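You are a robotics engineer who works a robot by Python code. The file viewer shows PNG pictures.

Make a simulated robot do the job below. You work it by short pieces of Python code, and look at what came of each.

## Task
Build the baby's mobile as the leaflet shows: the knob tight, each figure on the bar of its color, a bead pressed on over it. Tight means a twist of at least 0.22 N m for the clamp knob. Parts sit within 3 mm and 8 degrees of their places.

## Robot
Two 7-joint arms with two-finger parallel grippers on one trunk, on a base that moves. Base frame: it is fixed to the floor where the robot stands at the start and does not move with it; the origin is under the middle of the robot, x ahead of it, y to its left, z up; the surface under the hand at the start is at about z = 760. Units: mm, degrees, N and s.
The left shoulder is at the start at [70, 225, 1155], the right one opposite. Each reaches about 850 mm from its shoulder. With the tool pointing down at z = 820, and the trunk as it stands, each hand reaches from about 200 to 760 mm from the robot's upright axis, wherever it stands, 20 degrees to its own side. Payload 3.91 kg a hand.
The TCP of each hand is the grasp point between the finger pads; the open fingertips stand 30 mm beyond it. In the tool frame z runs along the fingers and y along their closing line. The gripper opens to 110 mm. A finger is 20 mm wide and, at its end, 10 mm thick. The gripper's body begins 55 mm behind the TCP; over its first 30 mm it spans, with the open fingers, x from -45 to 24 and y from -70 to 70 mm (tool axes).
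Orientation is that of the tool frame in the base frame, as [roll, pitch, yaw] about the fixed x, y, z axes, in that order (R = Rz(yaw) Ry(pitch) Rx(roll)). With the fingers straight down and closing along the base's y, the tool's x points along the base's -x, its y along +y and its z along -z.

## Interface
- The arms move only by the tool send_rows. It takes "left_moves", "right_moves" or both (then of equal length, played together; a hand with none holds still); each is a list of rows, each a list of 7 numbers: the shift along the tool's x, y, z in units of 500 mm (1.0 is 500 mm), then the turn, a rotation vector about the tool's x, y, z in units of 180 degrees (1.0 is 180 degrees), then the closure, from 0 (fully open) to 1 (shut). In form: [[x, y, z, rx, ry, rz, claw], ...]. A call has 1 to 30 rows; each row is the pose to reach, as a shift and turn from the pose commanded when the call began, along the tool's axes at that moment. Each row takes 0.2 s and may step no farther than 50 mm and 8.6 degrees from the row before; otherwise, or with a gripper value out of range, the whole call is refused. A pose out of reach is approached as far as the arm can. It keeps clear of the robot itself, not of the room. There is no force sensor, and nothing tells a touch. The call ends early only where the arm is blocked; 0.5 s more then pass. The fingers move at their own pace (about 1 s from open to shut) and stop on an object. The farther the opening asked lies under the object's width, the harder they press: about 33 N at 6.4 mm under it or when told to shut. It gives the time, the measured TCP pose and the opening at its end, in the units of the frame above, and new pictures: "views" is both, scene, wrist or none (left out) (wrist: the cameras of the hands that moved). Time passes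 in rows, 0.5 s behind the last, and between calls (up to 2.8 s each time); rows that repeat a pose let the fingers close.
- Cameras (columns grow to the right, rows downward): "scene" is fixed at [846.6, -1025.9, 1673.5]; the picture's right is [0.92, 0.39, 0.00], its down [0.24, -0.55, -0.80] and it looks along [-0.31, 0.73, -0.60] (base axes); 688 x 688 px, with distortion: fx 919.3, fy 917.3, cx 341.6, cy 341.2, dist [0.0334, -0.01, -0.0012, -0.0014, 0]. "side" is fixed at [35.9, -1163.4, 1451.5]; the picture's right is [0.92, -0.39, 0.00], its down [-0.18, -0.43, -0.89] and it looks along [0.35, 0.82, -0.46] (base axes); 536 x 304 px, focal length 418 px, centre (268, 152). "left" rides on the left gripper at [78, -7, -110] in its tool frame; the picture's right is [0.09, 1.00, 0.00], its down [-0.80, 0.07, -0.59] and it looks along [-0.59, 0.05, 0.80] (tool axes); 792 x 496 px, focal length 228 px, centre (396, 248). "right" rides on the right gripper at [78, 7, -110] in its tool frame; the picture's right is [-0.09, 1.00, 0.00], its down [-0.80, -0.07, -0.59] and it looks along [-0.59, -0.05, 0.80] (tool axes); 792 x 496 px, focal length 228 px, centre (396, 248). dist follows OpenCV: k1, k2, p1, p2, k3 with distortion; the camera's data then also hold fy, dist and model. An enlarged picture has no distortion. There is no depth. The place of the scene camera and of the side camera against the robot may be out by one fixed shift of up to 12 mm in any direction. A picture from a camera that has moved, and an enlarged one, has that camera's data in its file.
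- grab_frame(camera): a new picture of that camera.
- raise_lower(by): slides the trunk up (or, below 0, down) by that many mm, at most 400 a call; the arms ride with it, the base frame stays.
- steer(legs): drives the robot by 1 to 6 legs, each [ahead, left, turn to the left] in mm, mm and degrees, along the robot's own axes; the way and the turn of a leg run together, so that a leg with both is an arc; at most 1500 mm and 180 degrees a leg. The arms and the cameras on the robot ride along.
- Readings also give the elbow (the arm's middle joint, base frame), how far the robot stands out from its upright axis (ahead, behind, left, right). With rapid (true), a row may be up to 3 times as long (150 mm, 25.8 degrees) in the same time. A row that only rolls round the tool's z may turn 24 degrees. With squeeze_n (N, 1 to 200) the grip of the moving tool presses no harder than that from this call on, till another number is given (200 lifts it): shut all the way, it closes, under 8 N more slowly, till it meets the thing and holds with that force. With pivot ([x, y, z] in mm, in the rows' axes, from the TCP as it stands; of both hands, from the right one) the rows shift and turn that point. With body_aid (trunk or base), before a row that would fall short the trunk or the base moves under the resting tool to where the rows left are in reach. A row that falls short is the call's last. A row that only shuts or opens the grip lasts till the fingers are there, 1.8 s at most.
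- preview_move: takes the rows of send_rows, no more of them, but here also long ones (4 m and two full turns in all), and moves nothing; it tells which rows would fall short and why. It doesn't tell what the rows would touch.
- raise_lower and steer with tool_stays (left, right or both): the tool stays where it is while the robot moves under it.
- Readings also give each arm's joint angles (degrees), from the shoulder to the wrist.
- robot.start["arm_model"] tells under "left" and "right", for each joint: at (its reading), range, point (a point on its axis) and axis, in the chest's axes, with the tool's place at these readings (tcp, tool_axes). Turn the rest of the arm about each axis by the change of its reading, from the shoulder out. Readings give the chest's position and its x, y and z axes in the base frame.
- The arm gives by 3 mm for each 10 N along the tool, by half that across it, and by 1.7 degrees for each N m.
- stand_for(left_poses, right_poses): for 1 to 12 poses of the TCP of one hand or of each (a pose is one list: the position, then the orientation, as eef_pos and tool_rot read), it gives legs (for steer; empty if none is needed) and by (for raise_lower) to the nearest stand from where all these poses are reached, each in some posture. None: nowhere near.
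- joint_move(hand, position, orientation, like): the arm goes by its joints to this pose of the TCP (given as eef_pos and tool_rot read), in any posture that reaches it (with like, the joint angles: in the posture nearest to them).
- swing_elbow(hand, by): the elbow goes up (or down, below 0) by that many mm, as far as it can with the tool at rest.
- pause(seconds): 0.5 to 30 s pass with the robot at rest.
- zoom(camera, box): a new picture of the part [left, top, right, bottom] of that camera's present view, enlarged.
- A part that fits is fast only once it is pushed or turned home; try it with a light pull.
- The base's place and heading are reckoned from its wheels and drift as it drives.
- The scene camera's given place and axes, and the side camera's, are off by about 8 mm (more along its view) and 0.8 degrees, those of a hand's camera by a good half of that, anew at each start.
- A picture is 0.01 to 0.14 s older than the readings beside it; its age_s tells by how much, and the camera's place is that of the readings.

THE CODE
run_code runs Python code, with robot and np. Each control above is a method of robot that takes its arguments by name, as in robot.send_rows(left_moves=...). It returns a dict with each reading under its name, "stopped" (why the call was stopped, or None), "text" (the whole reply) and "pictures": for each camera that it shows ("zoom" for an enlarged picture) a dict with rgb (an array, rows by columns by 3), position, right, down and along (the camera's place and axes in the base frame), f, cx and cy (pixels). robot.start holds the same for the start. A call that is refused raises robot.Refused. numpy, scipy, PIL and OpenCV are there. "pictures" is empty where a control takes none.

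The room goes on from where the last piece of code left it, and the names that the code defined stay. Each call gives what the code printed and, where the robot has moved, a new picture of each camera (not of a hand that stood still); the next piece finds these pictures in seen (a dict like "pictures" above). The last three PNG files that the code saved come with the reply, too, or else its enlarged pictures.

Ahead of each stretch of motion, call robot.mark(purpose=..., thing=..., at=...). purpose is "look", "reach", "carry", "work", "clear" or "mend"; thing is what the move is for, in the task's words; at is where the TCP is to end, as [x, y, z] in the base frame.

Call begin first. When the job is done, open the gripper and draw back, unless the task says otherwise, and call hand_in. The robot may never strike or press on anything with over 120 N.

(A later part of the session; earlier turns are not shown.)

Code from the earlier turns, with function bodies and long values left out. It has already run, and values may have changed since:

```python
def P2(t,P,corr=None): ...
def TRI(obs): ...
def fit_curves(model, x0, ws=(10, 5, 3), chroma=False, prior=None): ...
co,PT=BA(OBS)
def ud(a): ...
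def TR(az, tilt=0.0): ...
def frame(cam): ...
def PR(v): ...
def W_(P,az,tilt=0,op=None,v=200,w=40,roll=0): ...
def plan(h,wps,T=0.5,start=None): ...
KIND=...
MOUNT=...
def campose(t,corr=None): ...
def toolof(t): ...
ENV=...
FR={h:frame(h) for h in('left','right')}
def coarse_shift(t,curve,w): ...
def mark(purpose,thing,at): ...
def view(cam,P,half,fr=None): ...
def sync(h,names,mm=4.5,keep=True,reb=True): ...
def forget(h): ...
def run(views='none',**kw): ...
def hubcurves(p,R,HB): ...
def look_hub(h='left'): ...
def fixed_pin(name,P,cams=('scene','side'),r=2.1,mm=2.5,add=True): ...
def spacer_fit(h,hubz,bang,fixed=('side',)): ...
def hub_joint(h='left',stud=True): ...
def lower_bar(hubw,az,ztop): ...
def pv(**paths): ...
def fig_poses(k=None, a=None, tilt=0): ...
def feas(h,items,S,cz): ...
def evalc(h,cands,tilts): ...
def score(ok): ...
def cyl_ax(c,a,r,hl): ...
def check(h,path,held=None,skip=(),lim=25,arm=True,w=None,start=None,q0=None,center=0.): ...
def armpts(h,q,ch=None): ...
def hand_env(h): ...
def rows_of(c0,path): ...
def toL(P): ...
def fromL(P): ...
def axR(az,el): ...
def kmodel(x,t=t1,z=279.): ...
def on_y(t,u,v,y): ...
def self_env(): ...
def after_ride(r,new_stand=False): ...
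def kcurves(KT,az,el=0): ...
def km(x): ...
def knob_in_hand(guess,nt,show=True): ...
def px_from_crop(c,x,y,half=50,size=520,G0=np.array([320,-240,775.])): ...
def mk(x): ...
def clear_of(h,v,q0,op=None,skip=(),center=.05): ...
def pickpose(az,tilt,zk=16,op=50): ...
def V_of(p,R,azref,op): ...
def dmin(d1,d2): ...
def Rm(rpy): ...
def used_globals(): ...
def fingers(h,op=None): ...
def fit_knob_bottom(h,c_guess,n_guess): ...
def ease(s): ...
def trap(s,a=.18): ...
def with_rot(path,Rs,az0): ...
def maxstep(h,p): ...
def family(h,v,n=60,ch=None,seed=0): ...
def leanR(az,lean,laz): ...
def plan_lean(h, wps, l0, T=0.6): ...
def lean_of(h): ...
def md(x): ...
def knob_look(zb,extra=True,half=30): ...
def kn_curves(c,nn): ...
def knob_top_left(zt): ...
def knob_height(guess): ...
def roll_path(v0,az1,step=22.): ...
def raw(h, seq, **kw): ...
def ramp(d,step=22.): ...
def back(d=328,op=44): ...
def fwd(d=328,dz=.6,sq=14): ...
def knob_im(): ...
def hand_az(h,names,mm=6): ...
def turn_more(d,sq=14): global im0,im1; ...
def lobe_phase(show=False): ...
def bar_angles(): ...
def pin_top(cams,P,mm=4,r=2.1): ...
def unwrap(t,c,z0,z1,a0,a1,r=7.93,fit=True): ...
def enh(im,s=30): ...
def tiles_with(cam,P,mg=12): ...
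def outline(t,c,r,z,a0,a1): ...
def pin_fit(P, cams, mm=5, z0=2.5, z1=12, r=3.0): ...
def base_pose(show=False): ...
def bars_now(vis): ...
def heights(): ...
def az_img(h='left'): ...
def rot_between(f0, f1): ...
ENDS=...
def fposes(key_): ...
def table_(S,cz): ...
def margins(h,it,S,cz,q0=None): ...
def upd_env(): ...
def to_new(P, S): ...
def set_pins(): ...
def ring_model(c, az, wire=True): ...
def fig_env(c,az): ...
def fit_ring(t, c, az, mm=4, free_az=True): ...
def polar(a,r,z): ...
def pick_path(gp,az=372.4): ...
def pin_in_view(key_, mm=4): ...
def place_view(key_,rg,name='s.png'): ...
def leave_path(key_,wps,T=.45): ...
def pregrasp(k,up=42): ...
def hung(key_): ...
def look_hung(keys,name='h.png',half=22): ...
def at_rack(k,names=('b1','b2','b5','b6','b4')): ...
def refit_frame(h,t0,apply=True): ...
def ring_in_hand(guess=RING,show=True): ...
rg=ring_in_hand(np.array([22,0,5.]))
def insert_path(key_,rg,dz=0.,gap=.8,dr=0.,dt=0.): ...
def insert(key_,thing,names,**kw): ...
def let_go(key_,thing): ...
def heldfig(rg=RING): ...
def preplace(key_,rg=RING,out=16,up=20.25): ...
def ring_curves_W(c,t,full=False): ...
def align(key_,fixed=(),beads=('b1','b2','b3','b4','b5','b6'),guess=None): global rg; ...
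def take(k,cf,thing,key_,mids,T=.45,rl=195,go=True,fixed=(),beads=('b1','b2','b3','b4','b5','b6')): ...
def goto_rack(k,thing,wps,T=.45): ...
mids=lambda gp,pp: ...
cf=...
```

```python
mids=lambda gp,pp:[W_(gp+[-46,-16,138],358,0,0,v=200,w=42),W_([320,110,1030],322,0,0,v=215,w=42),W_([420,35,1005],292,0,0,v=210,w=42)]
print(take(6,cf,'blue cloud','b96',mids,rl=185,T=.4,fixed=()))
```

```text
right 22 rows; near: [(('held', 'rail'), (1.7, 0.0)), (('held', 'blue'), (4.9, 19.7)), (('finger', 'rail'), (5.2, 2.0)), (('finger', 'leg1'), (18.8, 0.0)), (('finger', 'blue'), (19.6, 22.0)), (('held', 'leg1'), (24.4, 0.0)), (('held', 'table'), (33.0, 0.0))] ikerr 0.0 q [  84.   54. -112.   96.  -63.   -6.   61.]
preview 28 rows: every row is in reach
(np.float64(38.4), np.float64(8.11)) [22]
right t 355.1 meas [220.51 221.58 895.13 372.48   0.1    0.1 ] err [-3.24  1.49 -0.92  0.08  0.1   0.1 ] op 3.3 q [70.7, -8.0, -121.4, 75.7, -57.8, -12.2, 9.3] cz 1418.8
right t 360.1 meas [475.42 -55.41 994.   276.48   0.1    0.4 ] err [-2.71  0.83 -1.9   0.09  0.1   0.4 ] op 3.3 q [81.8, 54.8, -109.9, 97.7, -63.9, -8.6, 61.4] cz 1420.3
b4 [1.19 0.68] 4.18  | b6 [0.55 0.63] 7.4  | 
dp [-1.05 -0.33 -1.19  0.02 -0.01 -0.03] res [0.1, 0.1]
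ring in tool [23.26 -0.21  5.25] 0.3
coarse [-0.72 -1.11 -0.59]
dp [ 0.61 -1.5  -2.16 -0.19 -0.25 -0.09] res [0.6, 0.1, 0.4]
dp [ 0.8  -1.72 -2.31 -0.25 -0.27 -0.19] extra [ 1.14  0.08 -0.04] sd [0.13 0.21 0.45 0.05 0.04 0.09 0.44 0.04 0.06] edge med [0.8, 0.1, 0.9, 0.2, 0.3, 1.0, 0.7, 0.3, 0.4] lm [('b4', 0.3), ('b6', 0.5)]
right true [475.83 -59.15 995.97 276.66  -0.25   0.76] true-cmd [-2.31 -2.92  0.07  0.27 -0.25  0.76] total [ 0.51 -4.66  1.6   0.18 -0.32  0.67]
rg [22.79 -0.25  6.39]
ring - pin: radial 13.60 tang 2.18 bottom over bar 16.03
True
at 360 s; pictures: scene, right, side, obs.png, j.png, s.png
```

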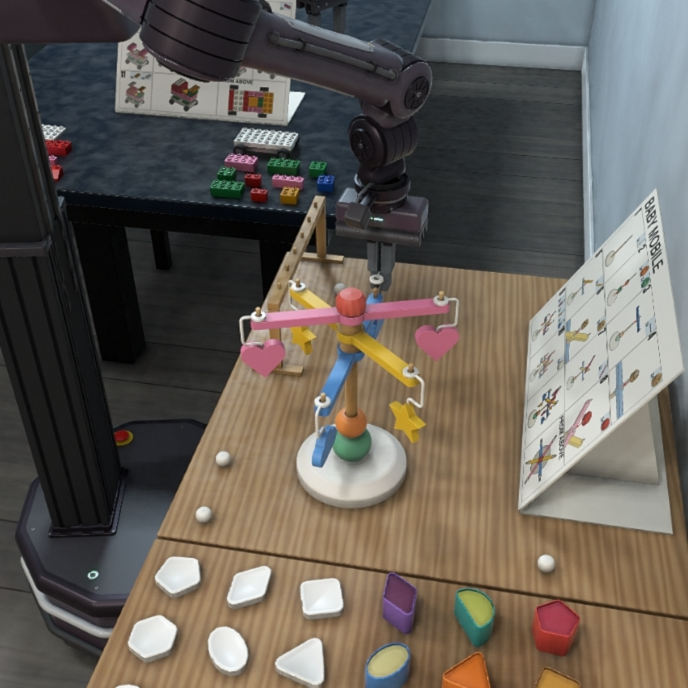

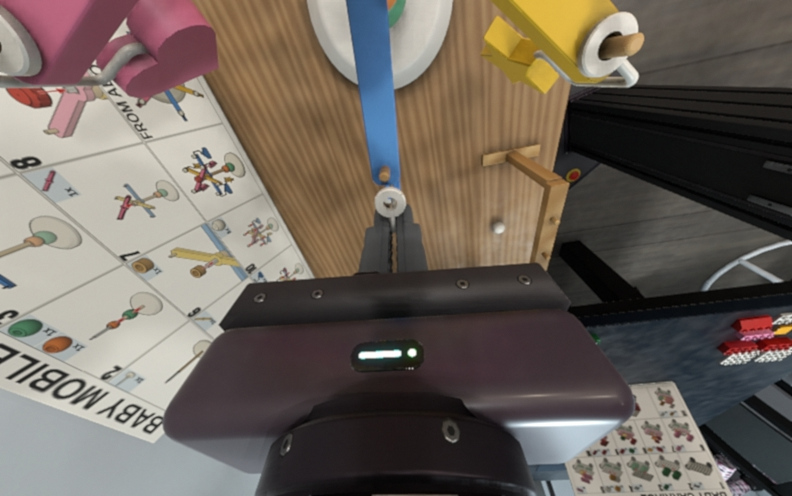

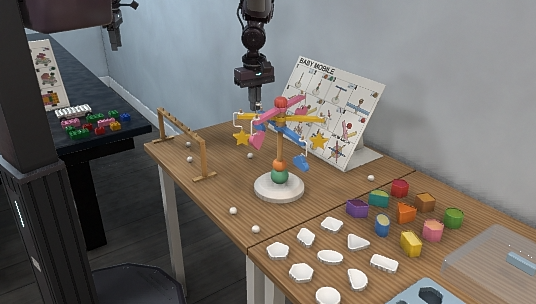

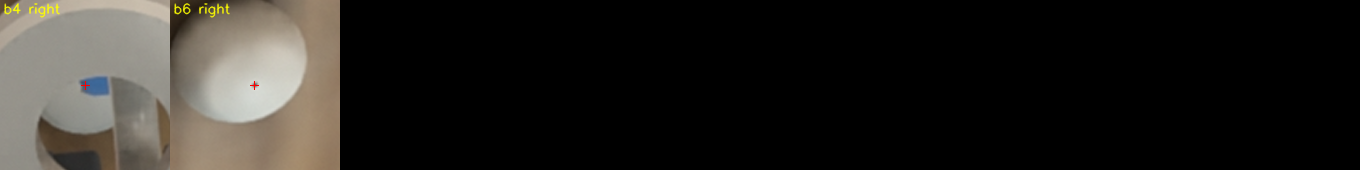

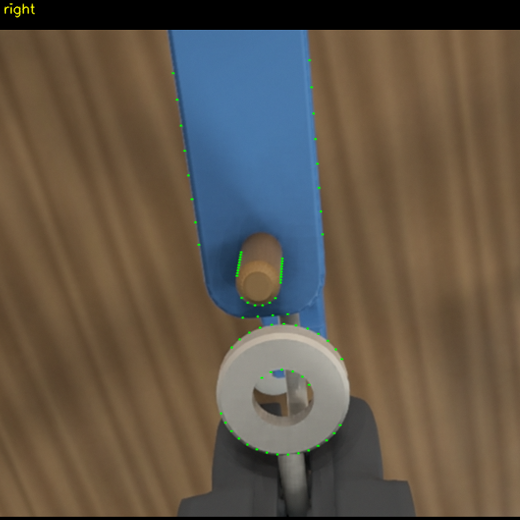

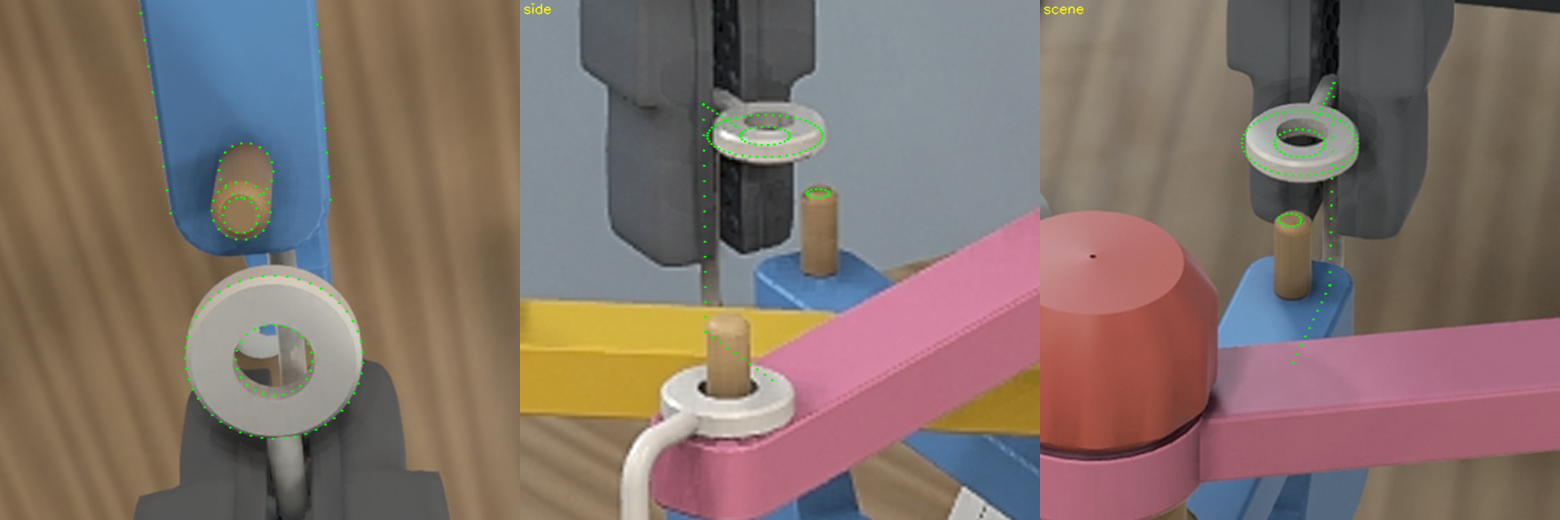

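```python
pW,RW=toolof(FR['right']);cW=pW+RW@rg;obs_=[]
for c in('scene','side'):
    t=view(c,cW,20);cv=np.concatenate(ring_curves_W(cW,t));C_,R_=campose(t);sh=coarse_shift(t,cv,3.5*t['f']/((cW-C_)@R_[:,2]));obs_.append((t,*P2(t,cW+sh)[0]))
Q,e=TRI(obs_);print(Q-cW,e)
x,e,_=fit_curves(lambda x:[(o_[0],L) for o_ in obs_ for L in ring_curves_W(x,o_[0])],Q,ws=(4,3,2));d=x-cW;a=ENDS['b96'][0];print('ring true-est',d.round(2),'radial',d@ud(a),'tang',d@ud(a+90),e)
insert('b96','blue cloud',['b6'],dz=float(np.clip(d[2]-.3,0,2.5)),dr=float(np.clip(d@ud(a),-1,1))*.8,dt=float(np.clip(d@ud(a+90),-1,1))*.3)
```

```text
[0.39343647 0.19825131 1.91396656] [0.1, 0.1]
ring true-est [ 0.57 -0.57  2.47] radial -0.6310179309060399 tang -0.5050912637543773 0.2614114521272609
right t 362.4 meas [480.12 -68.71 977.5  276.18   0.4   -0.8 ] err [ 0.63  3.18 -0.97 -0.21  0.4  -0.8 ] op 3.3 q [79.7, 54.7, -110.3, 94.5, -62.3, -7.9, 59.0] cz 1420.3
b6 [0.81 0.85] 6.9  | 
dp [-0.51 -0.66  0.22  0.02 -0.02 -0.01] res [0.0]
ring in tool [23.26 -0.19  5.22] 0.29
ring - pin: radial 2.82 tang -1.20 bottom over bar -1.75
at 362 s; pictures: scene, right, side, obs.png, s.png
```

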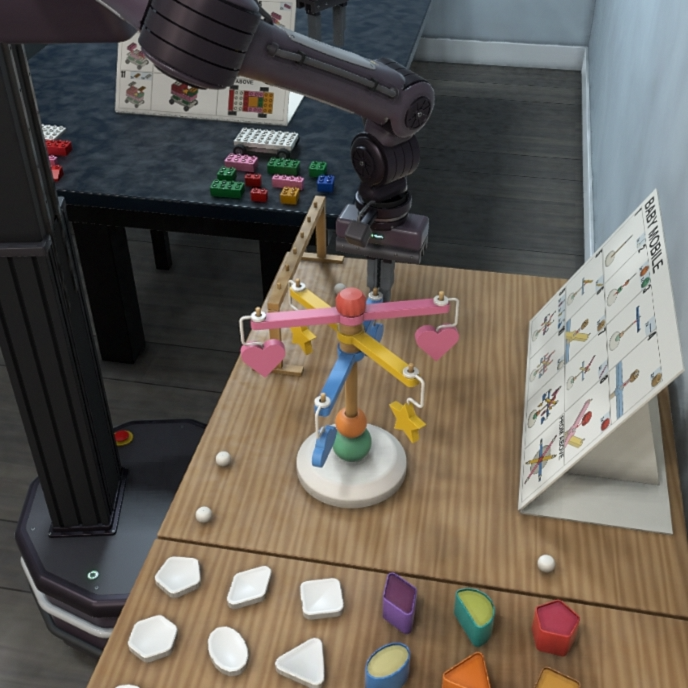

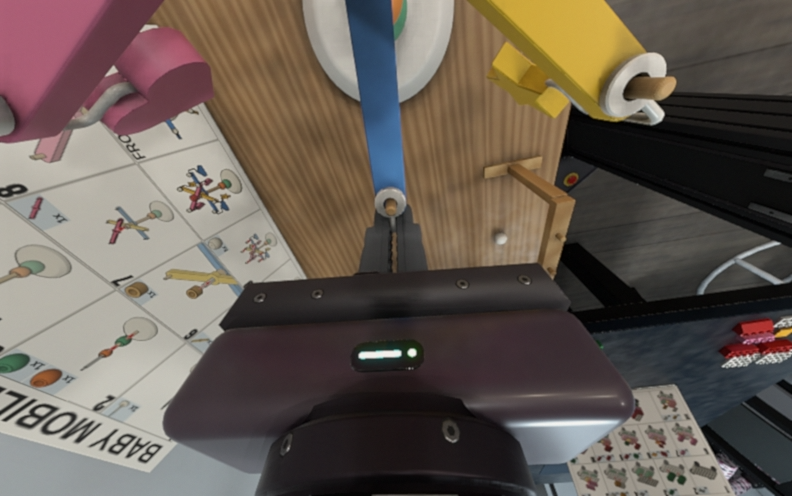

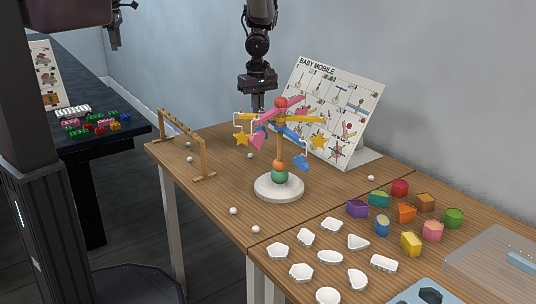

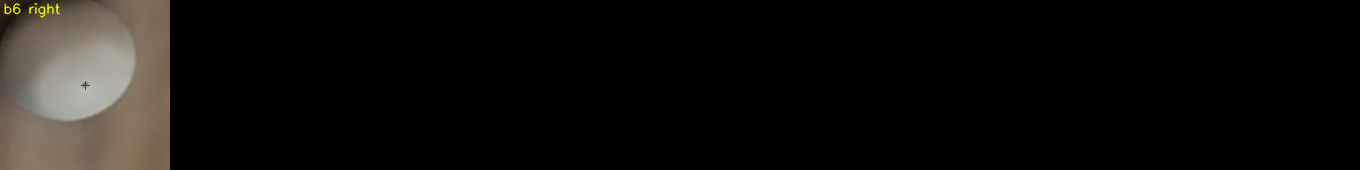

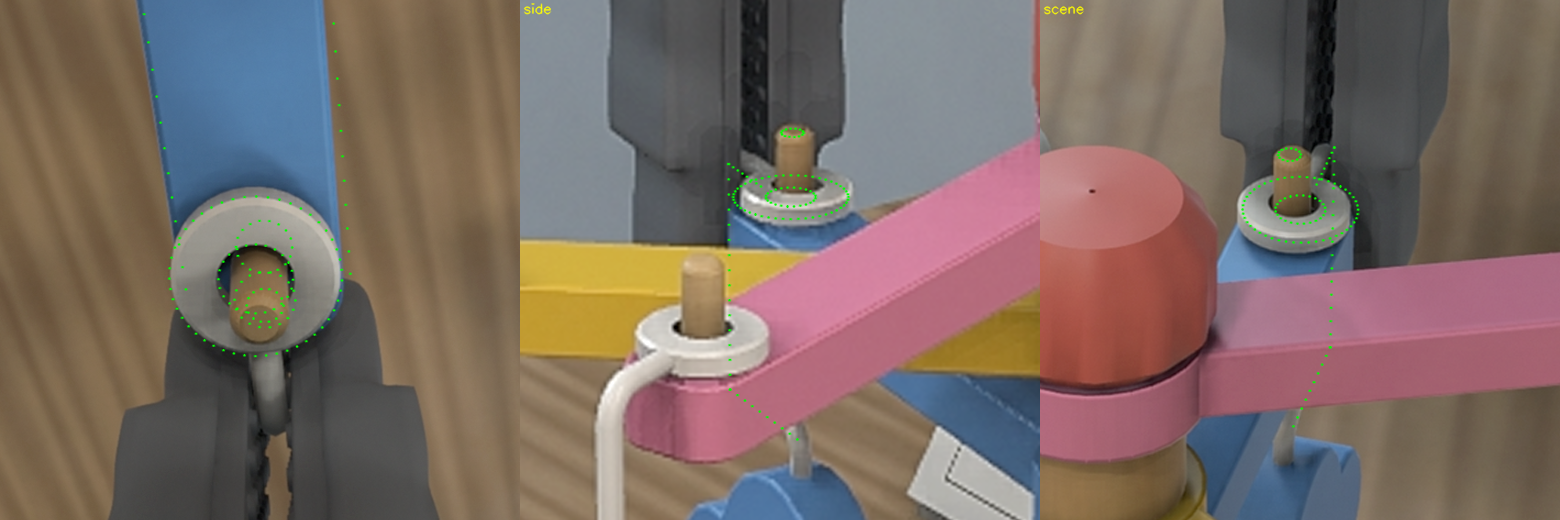

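```python
let_go('b96','blue cloud');look_hung(list(ENDS))
BZ=768.5
for k in range(1,7): ENV[f'b{k}']=(lambda c:(lambda Q:np.linalg.norm(Q-c,axis=1)-10.7))(np.array([*PT[f'b{k}'][:2],BZ]))
def bead_off(tilt): # bead centre along tool z so that the lowest finger corner is 2 mm above the table
    t_=np.radians(abs(tilt));return 30-(BZ-762.3-10*np.sin(t_))/np.cos(t_) if tilt==0 else min(30-(BZ-762.3-10*np.sin(t_))/np.cos(t_),25)
def bead_pose(k,az,tilt=0,op=34):
    R=TR(az,tilt);s=np.sign(tilt)*0;return np.array([*(np.array([*PT[k][:2],BZ])-R[:,2]*bead_off(tilt)),az,tilt,0,op])
def static(v,skip=()):
    mg,q=margins('right',[(v[:3],PR(v))],(-49,-1.4,26.3),1420);q0=q[0].copy();q0[6]=np.clip((q0[6]+180)%360-180,-171,171)
    _,e,b,d=clear_of('right',v,q0,skip=skip,center=0.);b=[x for x in b if not(x[1]=='finger' and x[2] in('table',)+tuple(skip))]
    return int(mg[0]),int((q[0,6]+180)%360-180),b[:1]
for k,opts in (('b4',[(a,t_) for a in(300,330,360,392,420,456) for t_ in(0,)]+[(276,15),(276,25)]),('b5',[(372,-10),(372,-15),(372,0),(192,10)]),('b6',[(372,-25),(372,-30),(372,-35),(192,25),(192,-45)]),('b1',[(332,0),(392,0),(276,0),(212,0),(456,0)]),('b2',[(332,0),(392,0),(276,0),(212,0)])):
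    for az,tl in opts: print(k,az,tl,round(bead_off(tl),1),static(bead_pose(k,az,tl),skip=(k,)))
```

```text
right t 364.7 meas [476.73 -34.41 990.1  276.08   0.5   -0.8 ] err [ 0.81  5.68 -2.37 -0.31  0.5  -0.8 ] op 20.3 q [81.0, 50.1, -109.6, 94.2, -64.5, -7.3, 63.5] cz 1421.9
b4 300 0 23.8 (34, 17, [(17.0, 'cam', 'Fb96')])
b4 330 0 23.8 (34, -10, [(10.0, 'body', 'Fb96')])
b4 360 0 23.8 (35, -39, [(12.0, 'body', 'Fb96')])
b4 392 0 23.8 (35, -70, [(17.0, 'body', 'Fb96')])
b4 420 0 23.8 (35, -97, [(25.0, 'body', 'Fb96')])
b4 456 0 23.8 (35, -132, [(30.0, 'body', 'Fb96')])
b4 276 15 25 (9, 43, [(7.0, 'cam', 'Fb96')])
b4 276 25 25 (-1, 64, [(35.0, 'cam', 'Fb96')])
b5 372 -10 25 (17, -34, [(20.0, 'body', 'rail')])
b5 372 -15 25 (10, -29, [(28.0, 'body', 'rail')])
b5 372 0 23.8 (24, -31, [(1.0, 'body', 'rail')])
b5 192 10 25 (18, 134, [(8.0, 'cam', 'rail')])
b6 372 -25 25 (23, -35, [(4.0, 'body', 'rail')])
b6 372 -30 25 (21, -38, [(12.0, 'body', 'rail')])
b6 372 -35 25 (13, -32, [(20.0, 'body', 'rail')])
b6 192 25 25 (18, 138, [(15.0, 'cam', 'rail')])
b6 192 -45 25 (23, 60, [(22.0, 'body', 'rail')])
b1 332 0 23.8 (47, -25, [(-4.0, 'j6', 'Fp212')])
b1 392 0 23.8 (46, -85, [(-4.0, 'j6', 'Fp212')])
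b1 276 0 23.8 (48, 30, [(-4.0, 'j6', 'Fp212')])
b1 212 0 23.8 (50, 93, [(-4.0, 'j6', 'Fp212')])
b1 456 0 23.8 (43, -148, [(-4.0, 'j6', 'Fp212')])
b2 332 0 23.8 (47, -31, [(27.0, 'j6', 'Fp212')])
b2 392 0 23.8 (46, -91, [(27.0, 'j6', 'Fp212')])
b2 276 0 23.8 (48, 23, [(27.0, 'j6', 'Fp212')])
b2 212 0 23.8 (48, 87, [(27.0, 'j6', 'Fp212')])
at 365 s; pictures: scene, right, side, h.png
```

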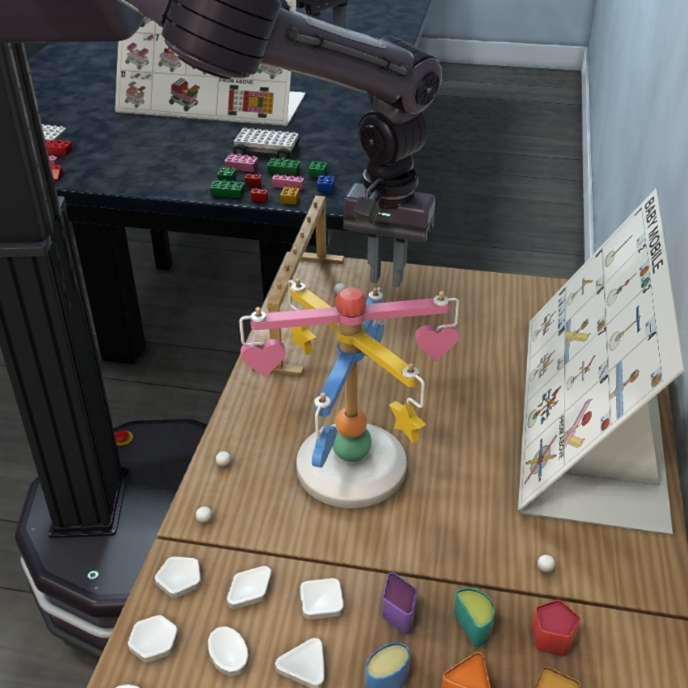

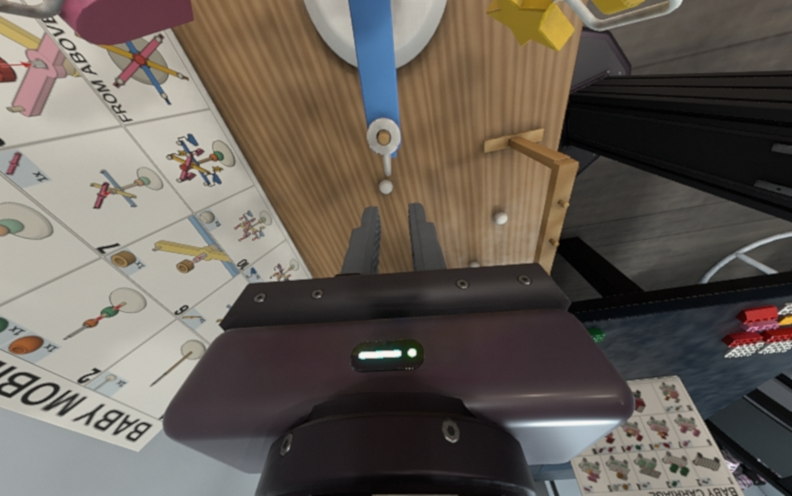

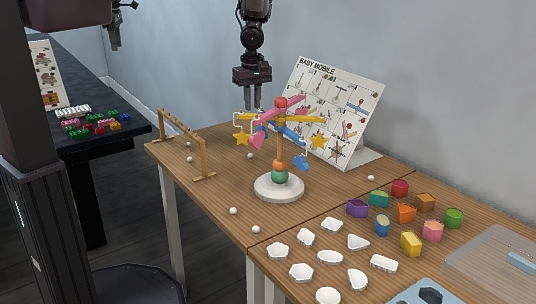

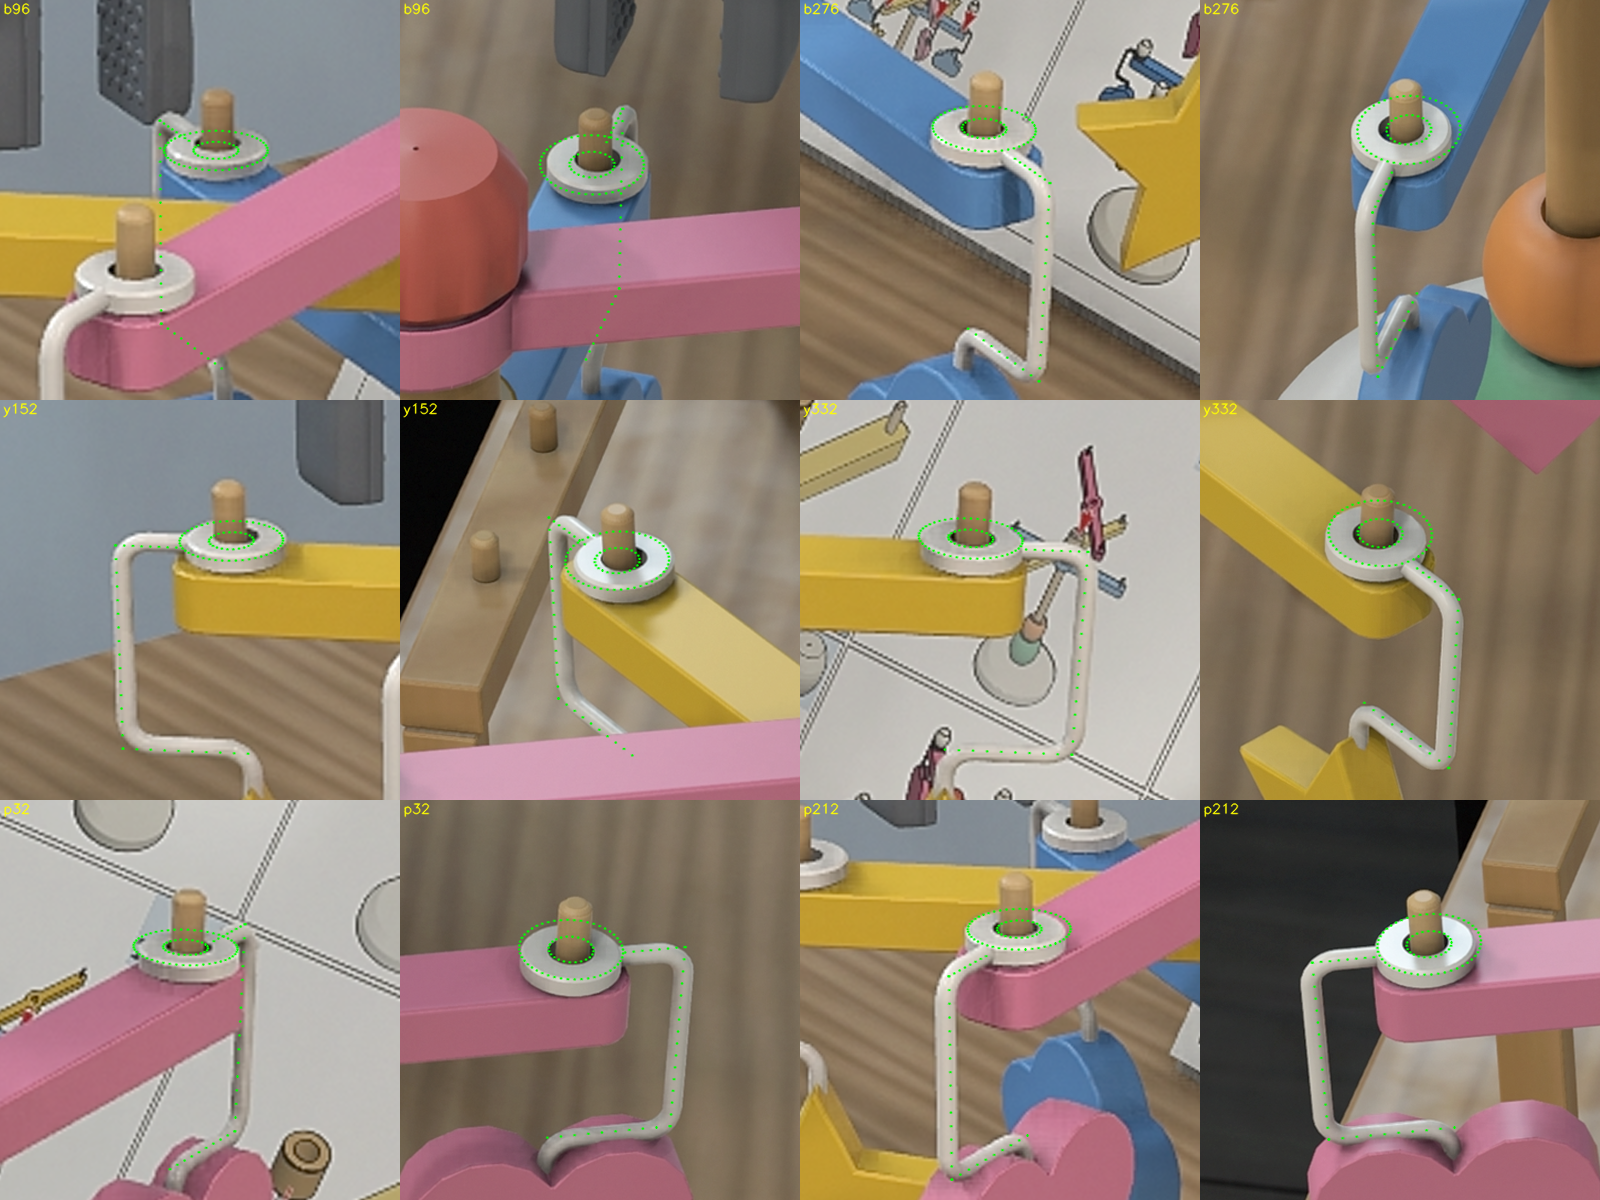

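```python
import inspect
import io, contextlib
from PIL import Image
a=robot.grab_frame(camera='scene') if True else None
print(type(a), a.keys())
for cam in ('scene','right'):
    t=frame(cam)
    print(cam,t.keys())
```

```text
<class 'dict'> dict_keys(['stopped', 'text', 'taken', 'pictures'])
scene dict_keys(['position', 'right', 'down', 'along', 'f', 'cx', 'cy', 'fy', 'dist', 'model', 'age_s', 'rgb', 'cam', 'stand'])
right dict_keys(['position', 'right', 'down', 'along', 'f', 'cx', 'cy', 'age_s', 'rgb', 'cam', 'stand'])
at 365 s; pictures: none, as the robot has not moved
```

```python
for cam in ('scene','right','side'):
    t=frame(cam)
    im=Image.fromarray(t['rgb']); im=im.resize((int(im.width*1.6),int(im.height*1.6)),Image.BICUBIC); im.save(cam+'_now.png')
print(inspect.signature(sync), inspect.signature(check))
print(MOUNT)
print(KIND)
print(FR.keys())
```

```text
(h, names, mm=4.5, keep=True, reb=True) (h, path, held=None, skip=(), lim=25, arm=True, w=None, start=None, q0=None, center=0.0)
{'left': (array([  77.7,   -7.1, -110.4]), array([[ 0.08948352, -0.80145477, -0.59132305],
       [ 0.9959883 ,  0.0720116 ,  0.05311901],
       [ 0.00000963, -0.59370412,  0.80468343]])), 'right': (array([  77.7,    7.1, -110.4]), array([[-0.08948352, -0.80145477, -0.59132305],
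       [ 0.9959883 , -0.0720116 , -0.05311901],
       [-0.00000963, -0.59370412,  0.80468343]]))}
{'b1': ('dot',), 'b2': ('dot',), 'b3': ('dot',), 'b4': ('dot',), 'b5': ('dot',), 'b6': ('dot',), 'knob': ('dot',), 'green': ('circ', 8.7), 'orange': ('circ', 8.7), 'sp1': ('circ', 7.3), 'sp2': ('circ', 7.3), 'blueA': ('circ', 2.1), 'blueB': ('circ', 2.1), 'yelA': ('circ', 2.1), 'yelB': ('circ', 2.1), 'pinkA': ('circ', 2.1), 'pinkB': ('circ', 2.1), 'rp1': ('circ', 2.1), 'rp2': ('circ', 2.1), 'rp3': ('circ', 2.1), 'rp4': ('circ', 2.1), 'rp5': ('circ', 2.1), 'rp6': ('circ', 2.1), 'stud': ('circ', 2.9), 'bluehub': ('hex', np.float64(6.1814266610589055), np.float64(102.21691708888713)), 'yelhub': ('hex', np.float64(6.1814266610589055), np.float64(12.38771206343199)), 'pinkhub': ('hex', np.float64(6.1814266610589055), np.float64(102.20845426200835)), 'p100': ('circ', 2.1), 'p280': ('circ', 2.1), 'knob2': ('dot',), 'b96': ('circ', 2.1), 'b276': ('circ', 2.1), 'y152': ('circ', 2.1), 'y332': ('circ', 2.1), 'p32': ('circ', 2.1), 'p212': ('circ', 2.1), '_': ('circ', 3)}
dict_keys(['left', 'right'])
at 365 s; pictures: scene_now.png, right_now.png, side_now.png
```

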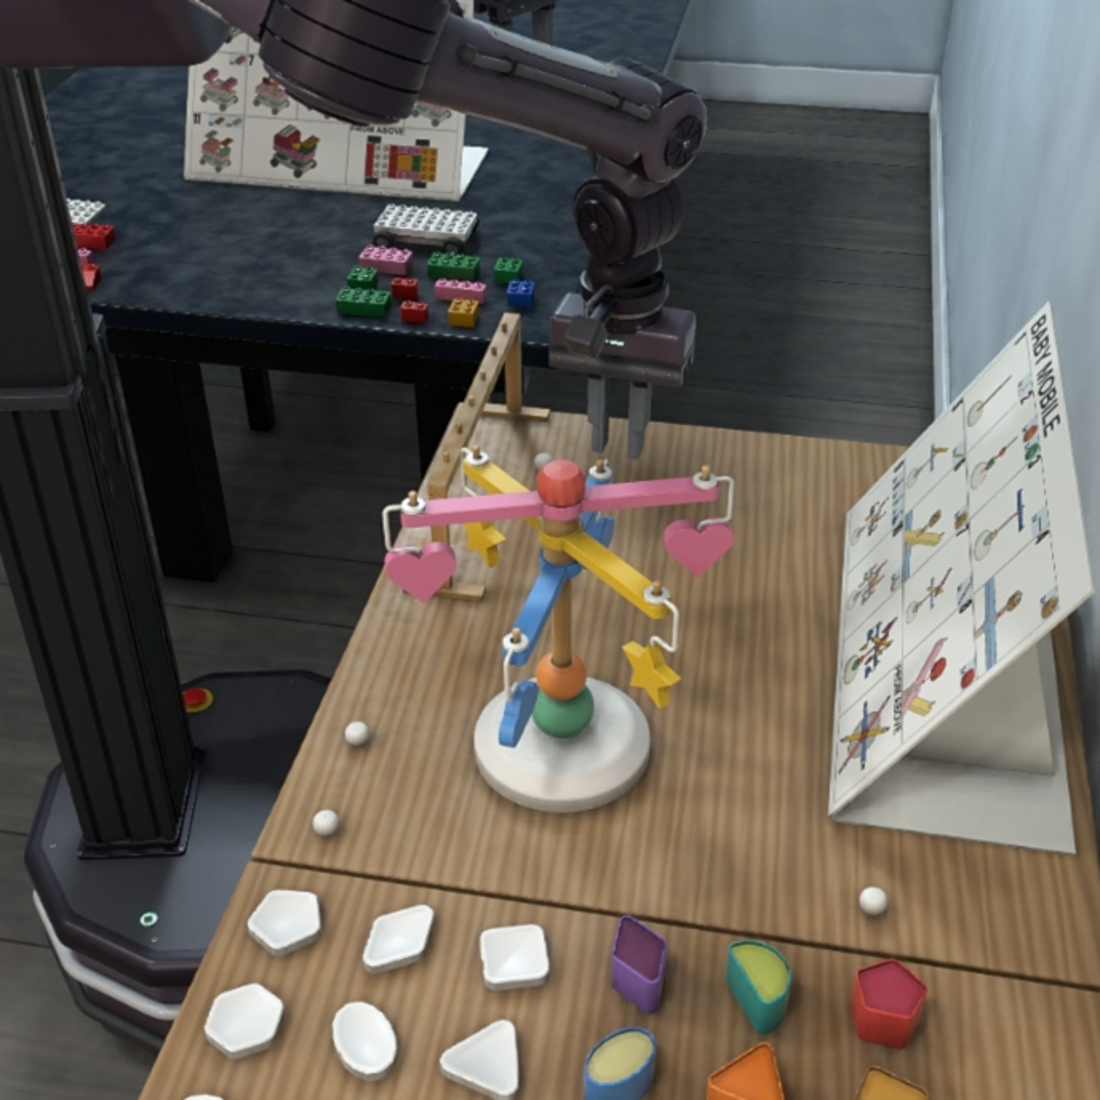

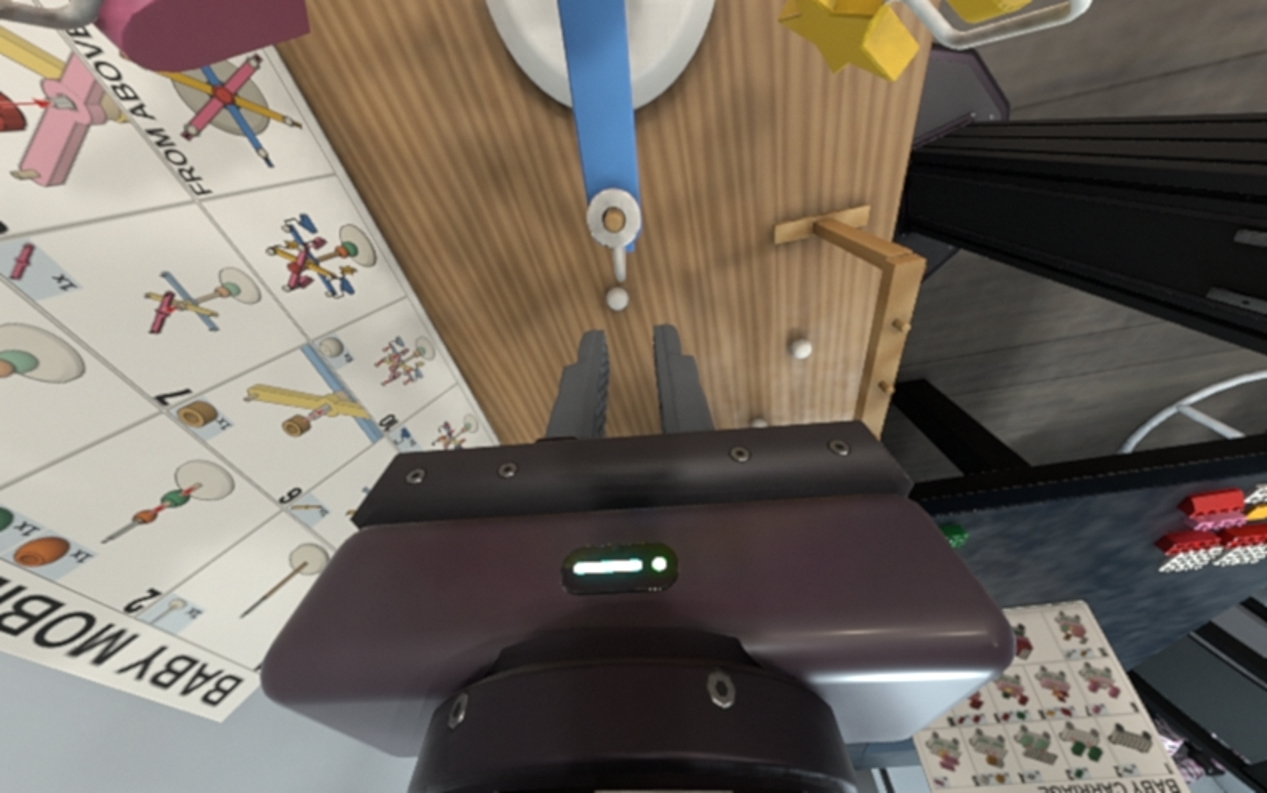

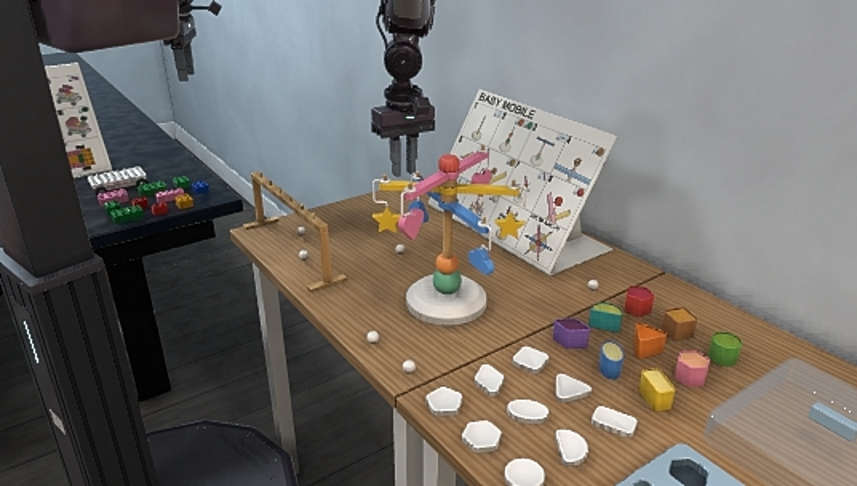

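```python
def pin_pose(key_,az,tilt=0,gap=-10.5,op=21):
    # gap: bead bottom above pin top
    c=PT[key_]+np.array([0,0,gap+BZ-760.3])
    return np.r_[c-TR(az,tilt)[:,2]*bead_off(tilt),az,tilt,0,op]
print(bead_pose('b4',392), pin_pose('p32',392))
print(bead_pose('b6',372,-35), TR(372,-35))
for key_,opts in dict(b96=[(456,0),(420,0),(456,-12),(456,-35),(420,-35),(392,-35),(372,-12),(276,0)],
                      y152=[(332,0),(332,-12),(372,-12),(372,12),(332,15),(192,-45),(152,-45),(372,-35)],
                      p32=[(392,0),(392,-12),(372,-12),(392,-35),(392,15)],
                      y332=[(332,0),(372,0),(332,-12),(332,15)],
                      p212=[(392,15),(392,40),(212,-15),(212,-45),(392,0)],
                      b276=[(276,0),(276,-15),(276,-35),(456,15),(392,15),(420,15)]).items():
    for az,tilt in opts:
        v=pin_pose(key_,az,tilt)
        print(key_,az,tilt,static(v,skip=('F'+key_,)))
```

```text
[486.09216977  12.33990122 792.3        392.           0.           0.          34.        ] [ 587.97525722 -146.400696   1063.2         392.            0.            0.           21.        ]
[304.94253168  69.12618903 788.97880111 372.         -35.           0.          34.        ] [[ 0.80125161  0.20791169 -0.56104242]
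 [ 0.17031129 -0.9781476  -0.11925325]
 [-0.57357644  0.         -0.81915204]]
b96 456 0 (19, -122, [(5.0, 'finger', 'blue')])
b96 420 0 (18, -87, [(5.0, 'finger', 'blue')])
b96 456 -12 (11, -113, [(4.0, 'finger', 'blue')])
b96 456 -35 (2, -100, [(2.0, 'finger', 'blue')])
b96 420 -35 (2, -86, [(2.0, 'finger', 'blue')])
b96 392 -35 (2, -74, [(1.0, 'finger', 'blue')])
b96 372 -12 (12, -42, [(4.0, 'finger', 'blue')])
b96 276 0 (16, 55, [(5.0, 'finger', 'blue')])
y152 332 0 (14, 2, [(5.0, 'finger', 'yel')])
y152 332 -12 (14, -4, [(4.0, 'finger', 'yel')])
y152 372 -12 (9, -38, [(4.0, 'finger', 'yel')])
y152 372 12 (15, -41, [(5.0, 'finger', 'yel')])
y152 332 15 (11, 14, [(4.0, 'finger', 'yel')])
y152 192 -45 (9, 67, [(1.0, 'finger', 'yel')])
y152 152 -45 (-1, -112, [(2.0, 'finger', 'yel')])
y152 372 -35 (4, -48, [(1.0, 'finger', 'yel')])
p32 392 0 (13, -75, [(5.0, 'finger', 'pink')])
p32 392 -12 (6, -79, [(4.0, 'finger', 'pink')])
p32 372 -12 (7, -62, [(5.0, 'finger', 'pink')])
p32 392 -35 (-1, -85, [(2.0, 'finger', 'pink')])
p32 392 15 (26, -76, [(4.0, 'finger', 'pink')])
y332 332 0 (15, -31, [(5.0, 'finger', 'yel')])
y332 372 0 (15, -71, [(5.0, 'finger', 'yel')])
y332 332 -12 (10, -40, [(4.0, 'finger', 'yel')])
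y332 332 15 (21, -24, [(4.0, 'finger', 'yel')])
p212 392 15 (16, -89, [(4.0, 'finger', 'pink')])
p212 392 40 (14, -112, [(2.0, 'finger', 'pink')])
p212 212 -15 (15, 92, [(4.0, 'finger', 'pink')])
p212 212 -45 (15, 67, [(2.0, 'finger', 'pink')])
p212 392 0 (13, -77, [(5.0, 'finger', 'pink')])
b276 276 0 (21, 23, [(5.0, 'finger', 'blue')])
b276 276 -15 (28, 16, [(4.0, 'finger', 'blue')])
b276 276 -35 (36, 10, [(2.0, 'finger', 'blue')])
b276 456 15 (28, -163, [(4.0, 'finger', 'blue')])
b276 392 15 (39, -95, [(5.0, 'finger', 'blue')])
b276 420 15 (38, -125, [(5.0, 'finger', 'blue')])
at 365 s; pictures: none, as the robot has not moved
```

```python
gp=bead_pose('b4',416)
pre=gp[:3]+np.array([0,0,30])
pa=plan('right',[W_((484,22,960),316,0,34,v=120,w=42),W_((487,24,890),372,0,34,v=120,w=42),W_(pre,416,0,34,v=120,w=42)],T=0.45)
print(len(pa),maxstep('right',pa))
check('right',pa,lim=40)
pv(right=pa)
```

```text
19 (np.float64(14.9), np.float64(8.34))
right 19 rows; near: [(('body', 'Fb96'), (17.1, 14.0)), (('finger', 'b4'), (18.5, 19.0)), (('finger', 'Fb96'), (24.2, 0.0)), (('finger', 'table'), (32.3, 19.0)), (('finger', 'blue'), (35.9, 0.0)), (('body', 'blue'), (37.0, 14.3))] ikerr 0.0 q [  74.   17. -145.   61.  -29.   10.  -62.]
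preview 19 rows: every row is in reach
at 365 s; pictures: scene, side
```

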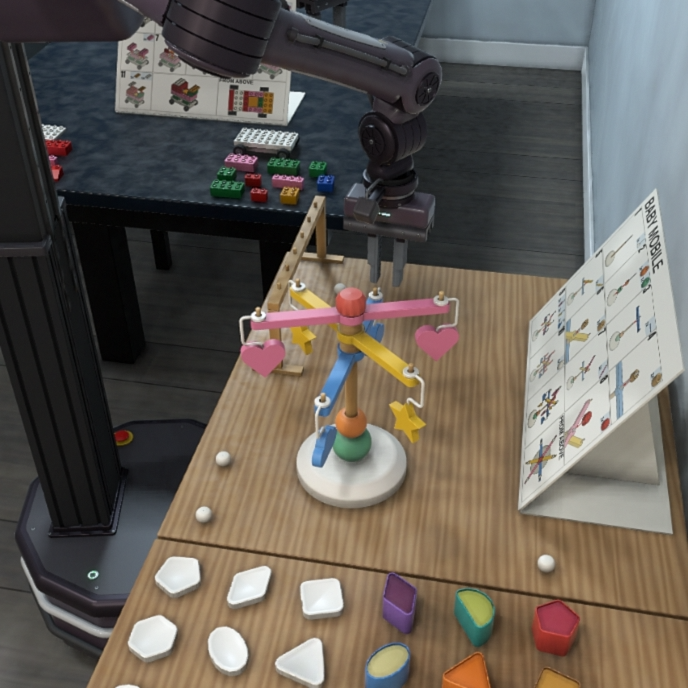

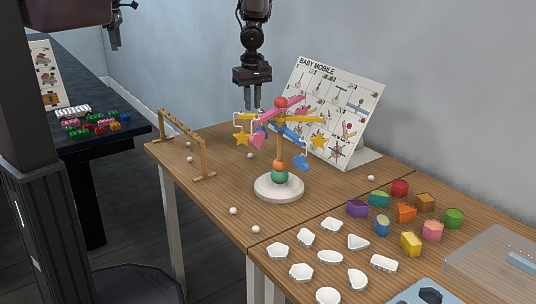

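```python
pa=plan('right',[W_((484,28,965),316,0,34,v=120,w=42),W_((487,32,895),378,0,34,v=120,w=42),W_(pre,416,0,34,v=120,w=42)],T=0.45)
print(len(pa),maxstep('right',pa))
check('right',pa,lim=40)
mark('reach','bead',gp[:3])
run(right=pa)
forget('right')
sync('right',['b4','b1','b2','b5','b6','b3'],mm=6)
t=frame('right'); Image.fromarray(t['rgb']).resize((1188,744),Image.BICUBIC).save('r.png')
```

```text
19 (np.float64(16.5), np.float64(8.34))
right 19 rows; near: [(('finger', 'b4'), (18.5, 19.0)), (('finger', 'Fb96'), (24.2, 0.0)), (('body', 'Fb96'), (25.1, 14.3)), (('finger', 'table'), (32.3, 19.0)), (('finger', 'blue'), (35.9, 0.0))] ikerr 0.0 q [  74.   17. -145.   61.  -29.   10.  -62.]
right t 369.5 meas [485.43  18.59 820.4  415.78   0.2   -0.69] err [-0.66  6.25 -1.9  -0.22  0.2  -0.69] op 34.3 q [69.0, 22.7, -128.9, 60.3, -39.5, 2.4, -73.3] cz 1417.0
b4 [-2.53 -3.66] 11.71  | b5 [-2.97 -2.45] 8.67  | b6 [-2.33 -2.74] 8.93  | 
dp [ 2.35  3.38  0.16 -0.08  0.01  0.28] res [0.2, 0.2, 0.1]
right true [486.76  15.28 821.08 415.68   0.3   -0.77] true-cmd [ 0.66  2.94 -1.22 -0.32  0.3  -0.77] total [ 1.17 -1.72  0.38 -0.13 -0.01 -0.09]
at 370 s; pictures: scene, right, side, obs.png, r.png
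```

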